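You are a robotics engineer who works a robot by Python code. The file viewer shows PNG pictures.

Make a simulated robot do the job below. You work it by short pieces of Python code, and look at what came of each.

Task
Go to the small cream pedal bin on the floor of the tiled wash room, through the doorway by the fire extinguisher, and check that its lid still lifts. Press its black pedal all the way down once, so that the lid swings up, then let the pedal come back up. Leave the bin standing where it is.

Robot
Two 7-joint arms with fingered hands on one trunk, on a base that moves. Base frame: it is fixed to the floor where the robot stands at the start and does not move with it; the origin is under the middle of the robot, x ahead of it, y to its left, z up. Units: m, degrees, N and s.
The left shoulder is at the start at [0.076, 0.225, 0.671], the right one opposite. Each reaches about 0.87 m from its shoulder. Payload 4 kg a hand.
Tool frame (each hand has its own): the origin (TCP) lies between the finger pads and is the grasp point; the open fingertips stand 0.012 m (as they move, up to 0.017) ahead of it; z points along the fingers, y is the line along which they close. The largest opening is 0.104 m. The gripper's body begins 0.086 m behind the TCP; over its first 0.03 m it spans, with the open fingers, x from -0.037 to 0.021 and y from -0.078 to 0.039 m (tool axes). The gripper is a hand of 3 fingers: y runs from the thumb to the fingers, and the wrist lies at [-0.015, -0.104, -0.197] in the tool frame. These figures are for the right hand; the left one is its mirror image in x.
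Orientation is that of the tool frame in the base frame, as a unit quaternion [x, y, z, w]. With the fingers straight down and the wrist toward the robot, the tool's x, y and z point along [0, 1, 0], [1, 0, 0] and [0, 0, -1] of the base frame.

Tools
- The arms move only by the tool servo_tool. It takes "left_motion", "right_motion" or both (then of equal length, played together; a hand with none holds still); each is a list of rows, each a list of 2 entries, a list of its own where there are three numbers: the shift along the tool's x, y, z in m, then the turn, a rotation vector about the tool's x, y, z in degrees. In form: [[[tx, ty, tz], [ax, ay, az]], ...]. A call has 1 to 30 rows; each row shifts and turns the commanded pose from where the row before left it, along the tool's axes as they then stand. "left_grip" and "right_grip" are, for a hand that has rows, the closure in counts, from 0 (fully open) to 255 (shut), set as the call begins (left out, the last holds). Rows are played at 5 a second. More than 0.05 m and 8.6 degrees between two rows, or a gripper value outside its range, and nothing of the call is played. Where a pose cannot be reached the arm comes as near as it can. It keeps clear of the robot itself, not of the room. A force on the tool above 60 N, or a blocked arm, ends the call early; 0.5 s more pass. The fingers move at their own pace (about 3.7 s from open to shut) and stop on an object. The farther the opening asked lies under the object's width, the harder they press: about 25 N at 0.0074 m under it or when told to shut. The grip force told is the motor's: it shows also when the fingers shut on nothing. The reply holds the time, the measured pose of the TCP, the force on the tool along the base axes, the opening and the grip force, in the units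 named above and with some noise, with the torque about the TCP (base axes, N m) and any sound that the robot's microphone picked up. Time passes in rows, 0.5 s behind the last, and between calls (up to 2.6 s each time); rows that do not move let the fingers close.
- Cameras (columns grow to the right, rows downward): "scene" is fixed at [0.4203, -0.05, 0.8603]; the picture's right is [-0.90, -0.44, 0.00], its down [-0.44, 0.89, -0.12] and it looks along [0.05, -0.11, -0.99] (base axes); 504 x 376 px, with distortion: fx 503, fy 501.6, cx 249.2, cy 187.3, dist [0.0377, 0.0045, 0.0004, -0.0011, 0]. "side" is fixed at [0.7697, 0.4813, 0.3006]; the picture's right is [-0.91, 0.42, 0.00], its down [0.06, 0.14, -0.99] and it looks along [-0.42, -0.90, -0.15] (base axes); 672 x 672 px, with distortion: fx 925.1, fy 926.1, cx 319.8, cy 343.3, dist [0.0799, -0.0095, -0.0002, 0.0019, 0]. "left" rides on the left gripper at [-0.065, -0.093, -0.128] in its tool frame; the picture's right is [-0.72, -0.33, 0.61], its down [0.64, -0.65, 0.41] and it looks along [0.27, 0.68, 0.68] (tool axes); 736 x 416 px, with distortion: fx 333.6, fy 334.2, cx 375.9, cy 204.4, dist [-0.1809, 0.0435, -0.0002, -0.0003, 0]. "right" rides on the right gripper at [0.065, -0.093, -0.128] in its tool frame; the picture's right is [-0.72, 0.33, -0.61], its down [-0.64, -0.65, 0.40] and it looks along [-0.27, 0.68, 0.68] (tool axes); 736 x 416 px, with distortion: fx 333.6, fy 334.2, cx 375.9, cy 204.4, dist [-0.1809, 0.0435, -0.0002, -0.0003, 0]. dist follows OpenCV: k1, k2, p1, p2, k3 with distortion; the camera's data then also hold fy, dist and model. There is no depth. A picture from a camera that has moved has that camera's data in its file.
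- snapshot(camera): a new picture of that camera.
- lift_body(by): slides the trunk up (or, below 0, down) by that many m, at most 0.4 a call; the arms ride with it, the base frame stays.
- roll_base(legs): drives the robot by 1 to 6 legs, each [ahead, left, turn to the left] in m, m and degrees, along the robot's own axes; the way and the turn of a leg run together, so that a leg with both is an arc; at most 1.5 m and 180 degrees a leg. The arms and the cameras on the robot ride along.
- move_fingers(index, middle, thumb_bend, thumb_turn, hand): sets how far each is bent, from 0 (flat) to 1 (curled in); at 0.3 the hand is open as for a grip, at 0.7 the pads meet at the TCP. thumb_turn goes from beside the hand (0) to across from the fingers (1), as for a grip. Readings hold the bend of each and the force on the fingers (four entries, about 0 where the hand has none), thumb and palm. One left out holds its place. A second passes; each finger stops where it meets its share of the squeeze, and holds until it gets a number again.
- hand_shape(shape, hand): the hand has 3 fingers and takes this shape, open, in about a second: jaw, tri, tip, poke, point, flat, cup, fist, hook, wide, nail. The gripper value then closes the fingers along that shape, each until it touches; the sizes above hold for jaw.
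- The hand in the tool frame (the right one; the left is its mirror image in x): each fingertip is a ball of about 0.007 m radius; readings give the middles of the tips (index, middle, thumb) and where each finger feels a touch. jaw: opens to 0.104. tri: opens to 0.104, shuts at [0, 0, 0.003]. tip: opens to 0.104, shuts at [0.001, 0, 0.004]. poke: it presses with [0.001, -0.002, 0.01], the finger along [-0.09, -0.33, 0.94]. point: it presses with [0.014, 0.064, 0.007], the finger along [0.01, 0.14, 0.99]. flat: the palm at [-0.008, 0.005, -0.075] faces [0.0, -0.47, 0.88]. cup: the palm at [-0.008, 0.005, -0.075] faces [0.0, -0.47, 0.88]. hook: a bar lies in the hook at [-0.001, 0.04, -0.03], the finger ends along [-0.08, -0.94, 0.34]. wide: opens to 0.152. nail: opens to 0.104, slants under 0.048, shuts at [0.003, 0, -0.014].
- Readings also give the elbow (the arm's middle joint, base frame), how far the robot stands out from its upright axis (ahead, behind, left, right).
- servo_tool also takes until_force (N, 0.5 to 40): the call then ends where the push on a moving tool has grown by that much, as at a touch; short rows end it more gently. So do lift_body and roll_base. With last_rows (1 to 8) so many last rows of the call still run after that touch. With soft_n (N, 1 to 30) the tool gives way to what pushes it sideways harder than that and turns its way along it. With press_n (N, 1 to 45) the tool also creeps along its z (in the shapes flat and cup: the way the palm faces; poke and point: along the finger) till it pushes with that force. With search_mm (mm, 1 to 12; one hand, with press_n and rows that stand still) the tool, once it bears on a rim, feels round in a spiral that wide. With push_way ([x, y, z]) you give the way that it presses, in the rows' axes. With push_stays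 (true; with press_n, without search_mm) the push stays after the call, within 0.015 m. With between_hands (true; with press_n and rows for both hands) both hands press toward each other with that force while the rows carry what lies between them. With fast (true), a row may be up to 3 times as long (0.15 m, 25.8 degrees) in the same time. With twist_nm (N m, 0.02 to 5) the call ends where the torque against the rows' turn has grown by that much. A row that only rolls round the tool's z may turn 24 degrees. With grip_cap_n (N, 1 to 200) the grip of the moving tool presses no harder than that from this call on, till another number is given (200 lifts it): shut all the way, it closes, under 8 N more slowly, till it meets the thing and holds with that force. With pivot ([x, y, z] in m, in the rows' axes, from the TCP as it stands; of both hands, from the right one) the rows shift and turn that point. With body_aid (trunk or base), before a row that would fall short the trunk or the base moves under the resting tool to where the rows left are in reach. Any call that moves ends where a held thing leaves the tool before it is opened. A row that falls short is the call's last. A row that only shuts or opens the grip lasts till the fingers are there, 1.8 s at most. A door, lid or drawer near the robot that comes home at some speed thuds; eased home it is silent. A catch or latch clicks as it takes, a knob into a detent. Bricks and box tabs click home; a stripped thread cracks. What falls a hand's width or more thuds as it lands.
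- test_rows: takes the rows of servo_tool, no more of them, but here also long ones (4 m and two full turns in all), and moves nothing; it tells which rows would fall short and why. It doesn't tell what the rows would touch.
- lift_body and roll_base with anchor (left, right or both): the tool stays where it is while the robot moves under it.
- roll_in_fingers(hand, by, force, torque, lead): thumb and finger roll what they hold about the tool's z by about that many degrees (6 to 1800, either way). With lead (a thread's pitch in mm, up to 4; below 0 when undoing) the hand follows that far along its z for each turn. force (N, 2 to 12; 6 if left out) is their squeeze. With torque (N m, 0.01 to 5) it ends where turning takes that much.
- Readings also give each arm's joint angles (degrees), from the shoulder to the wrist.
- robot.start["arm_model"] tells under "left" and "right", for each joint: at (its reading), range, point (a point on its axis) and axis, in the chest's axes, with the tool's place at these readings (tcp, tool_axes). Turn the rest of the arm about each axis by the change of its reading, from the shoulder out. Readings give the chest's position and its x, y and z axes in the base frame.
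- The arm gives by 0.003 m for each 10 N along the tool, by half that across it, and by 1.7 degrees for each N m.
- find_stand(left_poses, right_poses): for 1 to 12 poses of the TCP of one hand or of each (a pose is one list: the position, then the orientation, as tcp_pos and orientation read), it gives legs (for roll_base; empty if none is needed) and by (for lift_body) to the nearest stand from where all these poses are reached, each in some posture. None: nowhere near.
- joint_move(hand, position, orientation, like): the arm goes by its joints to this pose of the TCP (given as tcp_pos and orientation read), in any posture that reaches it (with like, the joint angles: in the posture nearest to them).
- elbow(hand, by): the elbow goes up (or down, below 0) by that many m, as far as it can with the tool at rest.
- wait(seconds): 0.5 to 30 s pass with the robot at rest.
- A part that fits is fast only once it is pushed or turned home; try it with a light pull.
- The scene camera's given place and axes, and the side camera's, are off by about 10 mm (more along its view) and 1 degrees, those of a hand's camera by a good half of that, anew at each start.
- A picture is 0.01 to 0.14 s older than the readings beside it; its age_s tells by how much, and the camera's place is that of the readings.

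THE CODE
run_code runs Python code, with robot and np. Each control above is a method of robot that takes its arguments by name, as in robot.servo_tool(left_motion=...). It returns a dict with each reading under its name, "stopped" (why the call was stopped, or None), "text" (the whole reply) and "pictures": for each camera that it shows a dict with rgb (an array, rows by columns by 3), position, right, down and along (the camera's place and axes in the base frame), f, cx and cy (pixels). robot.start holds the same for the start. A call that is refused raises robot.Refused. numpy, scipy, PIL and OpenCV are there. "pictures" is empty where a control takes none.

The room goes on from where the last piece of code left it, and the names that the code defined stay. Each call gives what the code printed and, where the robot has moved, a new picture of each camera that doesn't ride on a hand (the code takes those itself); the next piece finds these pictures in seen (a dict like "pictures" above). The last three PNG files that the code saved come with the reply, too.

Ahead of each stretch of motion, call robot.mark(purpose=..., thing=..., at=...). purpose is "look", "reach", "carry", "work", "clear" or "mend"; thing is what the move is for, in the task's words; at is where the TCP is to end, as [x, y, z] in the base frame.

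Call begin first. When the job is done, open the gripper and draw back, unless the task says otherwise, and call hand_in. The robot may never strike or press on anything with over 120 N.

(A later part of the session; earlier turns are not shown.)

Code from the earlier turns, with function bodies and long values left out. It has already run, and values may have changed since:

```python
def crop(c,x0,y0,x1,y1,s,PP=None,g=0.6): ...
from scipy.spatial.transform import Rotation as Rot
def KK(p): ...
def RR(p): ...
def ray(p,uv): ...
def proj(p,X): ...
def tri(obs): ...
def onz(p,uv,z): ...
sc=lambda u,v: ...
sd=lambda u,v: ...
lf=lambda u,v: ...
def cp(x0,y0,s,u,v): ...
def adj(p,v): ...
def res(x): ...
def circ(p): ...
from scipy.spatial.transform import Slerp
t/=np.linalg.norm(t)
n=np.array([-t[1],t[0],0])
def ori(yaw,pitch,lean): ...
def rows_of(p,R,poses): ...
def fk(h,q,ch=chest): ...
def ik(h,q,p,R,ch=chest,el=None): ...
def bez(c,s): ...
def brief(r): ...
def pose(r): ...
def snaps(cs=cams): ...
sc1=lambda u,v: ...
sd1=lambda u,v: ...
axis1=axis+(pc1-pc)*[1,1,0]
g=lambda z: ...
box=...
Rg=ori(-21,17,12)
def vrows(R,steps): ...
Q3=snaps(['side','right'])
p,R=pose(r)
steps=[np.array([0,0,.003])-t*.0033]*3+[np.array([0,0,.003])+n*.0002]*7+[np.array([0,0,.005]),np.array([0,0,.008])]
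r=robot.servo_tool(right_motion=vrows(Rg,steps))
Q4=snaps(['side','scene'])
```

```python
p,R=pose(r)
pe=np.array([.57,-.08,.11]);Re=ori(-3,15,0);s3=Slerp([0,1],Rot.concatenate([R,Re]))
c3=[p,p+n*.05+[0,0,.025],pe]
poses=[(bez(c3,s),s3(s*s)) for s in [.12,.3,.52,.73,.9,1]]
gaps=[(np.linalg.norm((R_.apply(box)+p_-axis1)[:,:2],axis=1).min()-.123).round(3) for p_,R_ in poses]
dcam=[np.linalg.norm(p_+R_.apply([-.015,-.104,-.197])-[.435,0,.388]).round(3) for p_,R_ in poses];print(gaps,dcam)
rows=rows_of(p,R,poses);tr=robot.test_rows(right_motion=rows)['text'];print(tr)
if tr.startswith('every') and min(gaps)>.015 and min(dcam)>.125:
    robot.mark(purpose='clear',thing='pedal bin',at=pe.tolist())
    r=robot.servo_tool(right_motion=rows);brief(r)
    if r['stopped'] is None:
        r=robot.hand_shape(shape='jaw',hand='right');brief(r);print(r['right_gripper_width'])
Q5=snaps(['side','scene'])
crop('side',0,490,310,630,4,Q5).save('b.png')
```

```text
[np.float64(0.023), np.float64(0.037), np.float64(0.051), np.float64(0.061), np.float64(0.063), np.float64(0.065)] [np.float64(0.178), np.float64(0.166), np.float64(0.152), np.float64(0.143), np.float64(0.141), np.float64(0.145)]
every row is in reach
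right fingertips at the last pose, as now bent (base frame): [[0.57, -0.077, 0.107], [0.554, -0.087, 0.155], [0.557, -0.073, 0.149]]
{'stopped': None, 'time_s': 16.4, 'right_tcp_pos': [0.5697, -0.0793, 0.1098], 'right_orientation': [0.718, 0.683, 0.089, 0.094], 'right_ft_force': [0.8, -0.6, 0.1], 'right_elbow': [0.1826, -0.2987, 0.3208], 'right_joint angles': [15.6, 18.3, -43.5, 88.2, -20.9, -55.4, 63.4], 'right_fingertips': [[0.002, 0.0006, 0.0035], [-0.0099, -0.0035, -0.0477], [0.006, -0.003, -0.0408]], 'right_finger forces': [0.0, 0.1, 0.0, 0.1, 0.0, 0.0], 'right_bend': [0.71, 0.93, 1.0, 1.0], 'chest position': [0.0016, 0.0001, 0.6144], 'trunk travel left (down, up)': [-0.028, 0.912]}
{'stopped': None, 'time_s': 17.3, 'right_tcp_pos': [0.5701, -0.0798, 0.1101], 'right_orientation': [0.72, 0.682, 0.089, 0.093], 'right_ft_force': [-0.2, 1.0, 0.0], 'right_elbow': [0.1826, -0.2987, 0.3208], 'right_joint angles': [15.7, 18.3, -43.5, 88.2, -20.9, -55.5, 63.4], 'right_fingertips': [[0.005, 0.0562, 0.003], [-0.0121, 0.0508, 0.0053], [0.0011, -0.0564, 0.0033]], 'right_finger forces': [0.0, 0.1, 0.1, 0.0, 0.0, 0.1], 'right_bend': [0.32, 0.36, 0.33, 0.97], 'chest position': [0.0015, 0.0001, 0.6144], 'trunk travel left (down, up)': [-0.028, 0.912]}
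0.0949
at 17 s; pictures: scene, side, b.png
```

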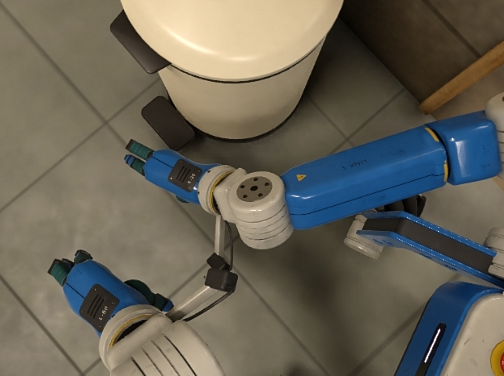

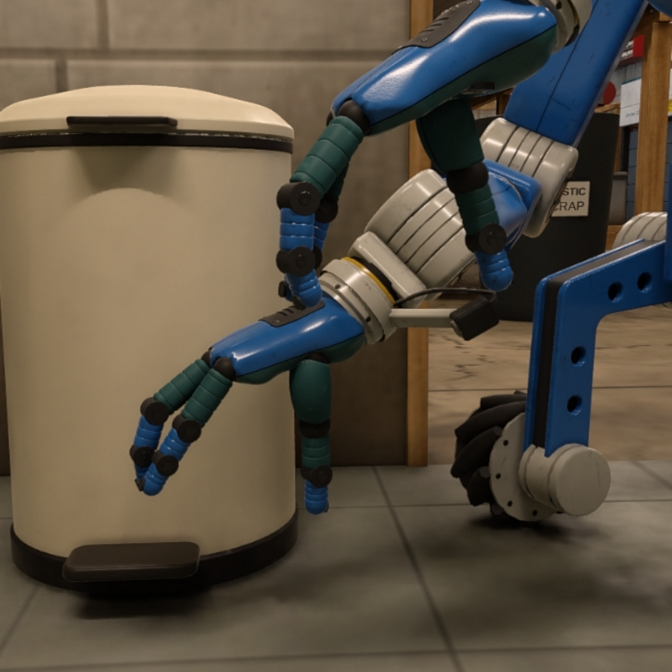

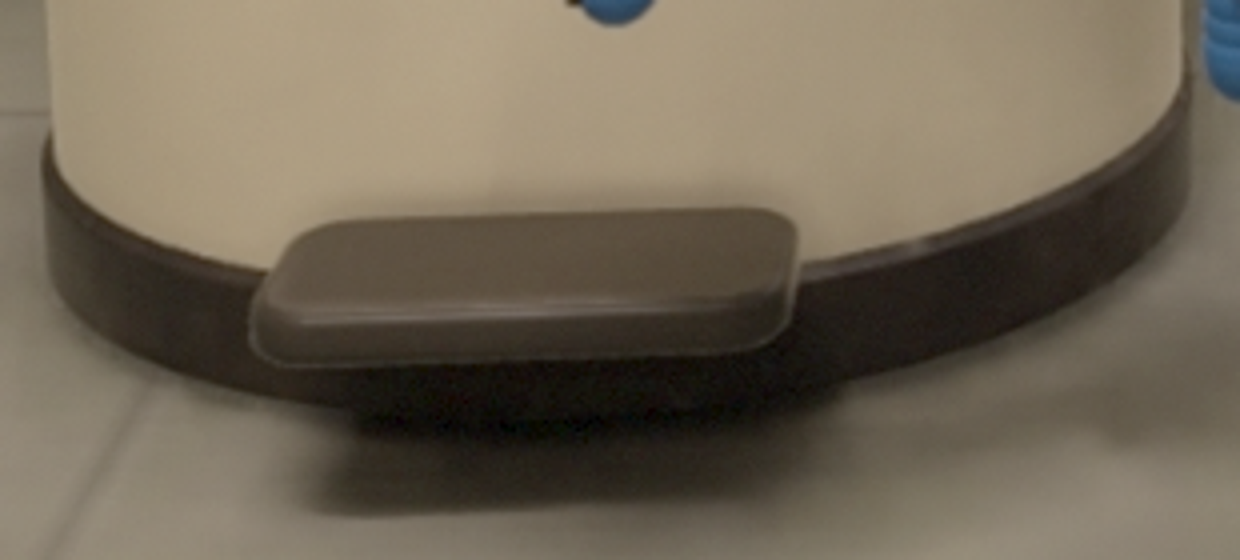

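Request:
hand_in()

```text
Handed in.
```

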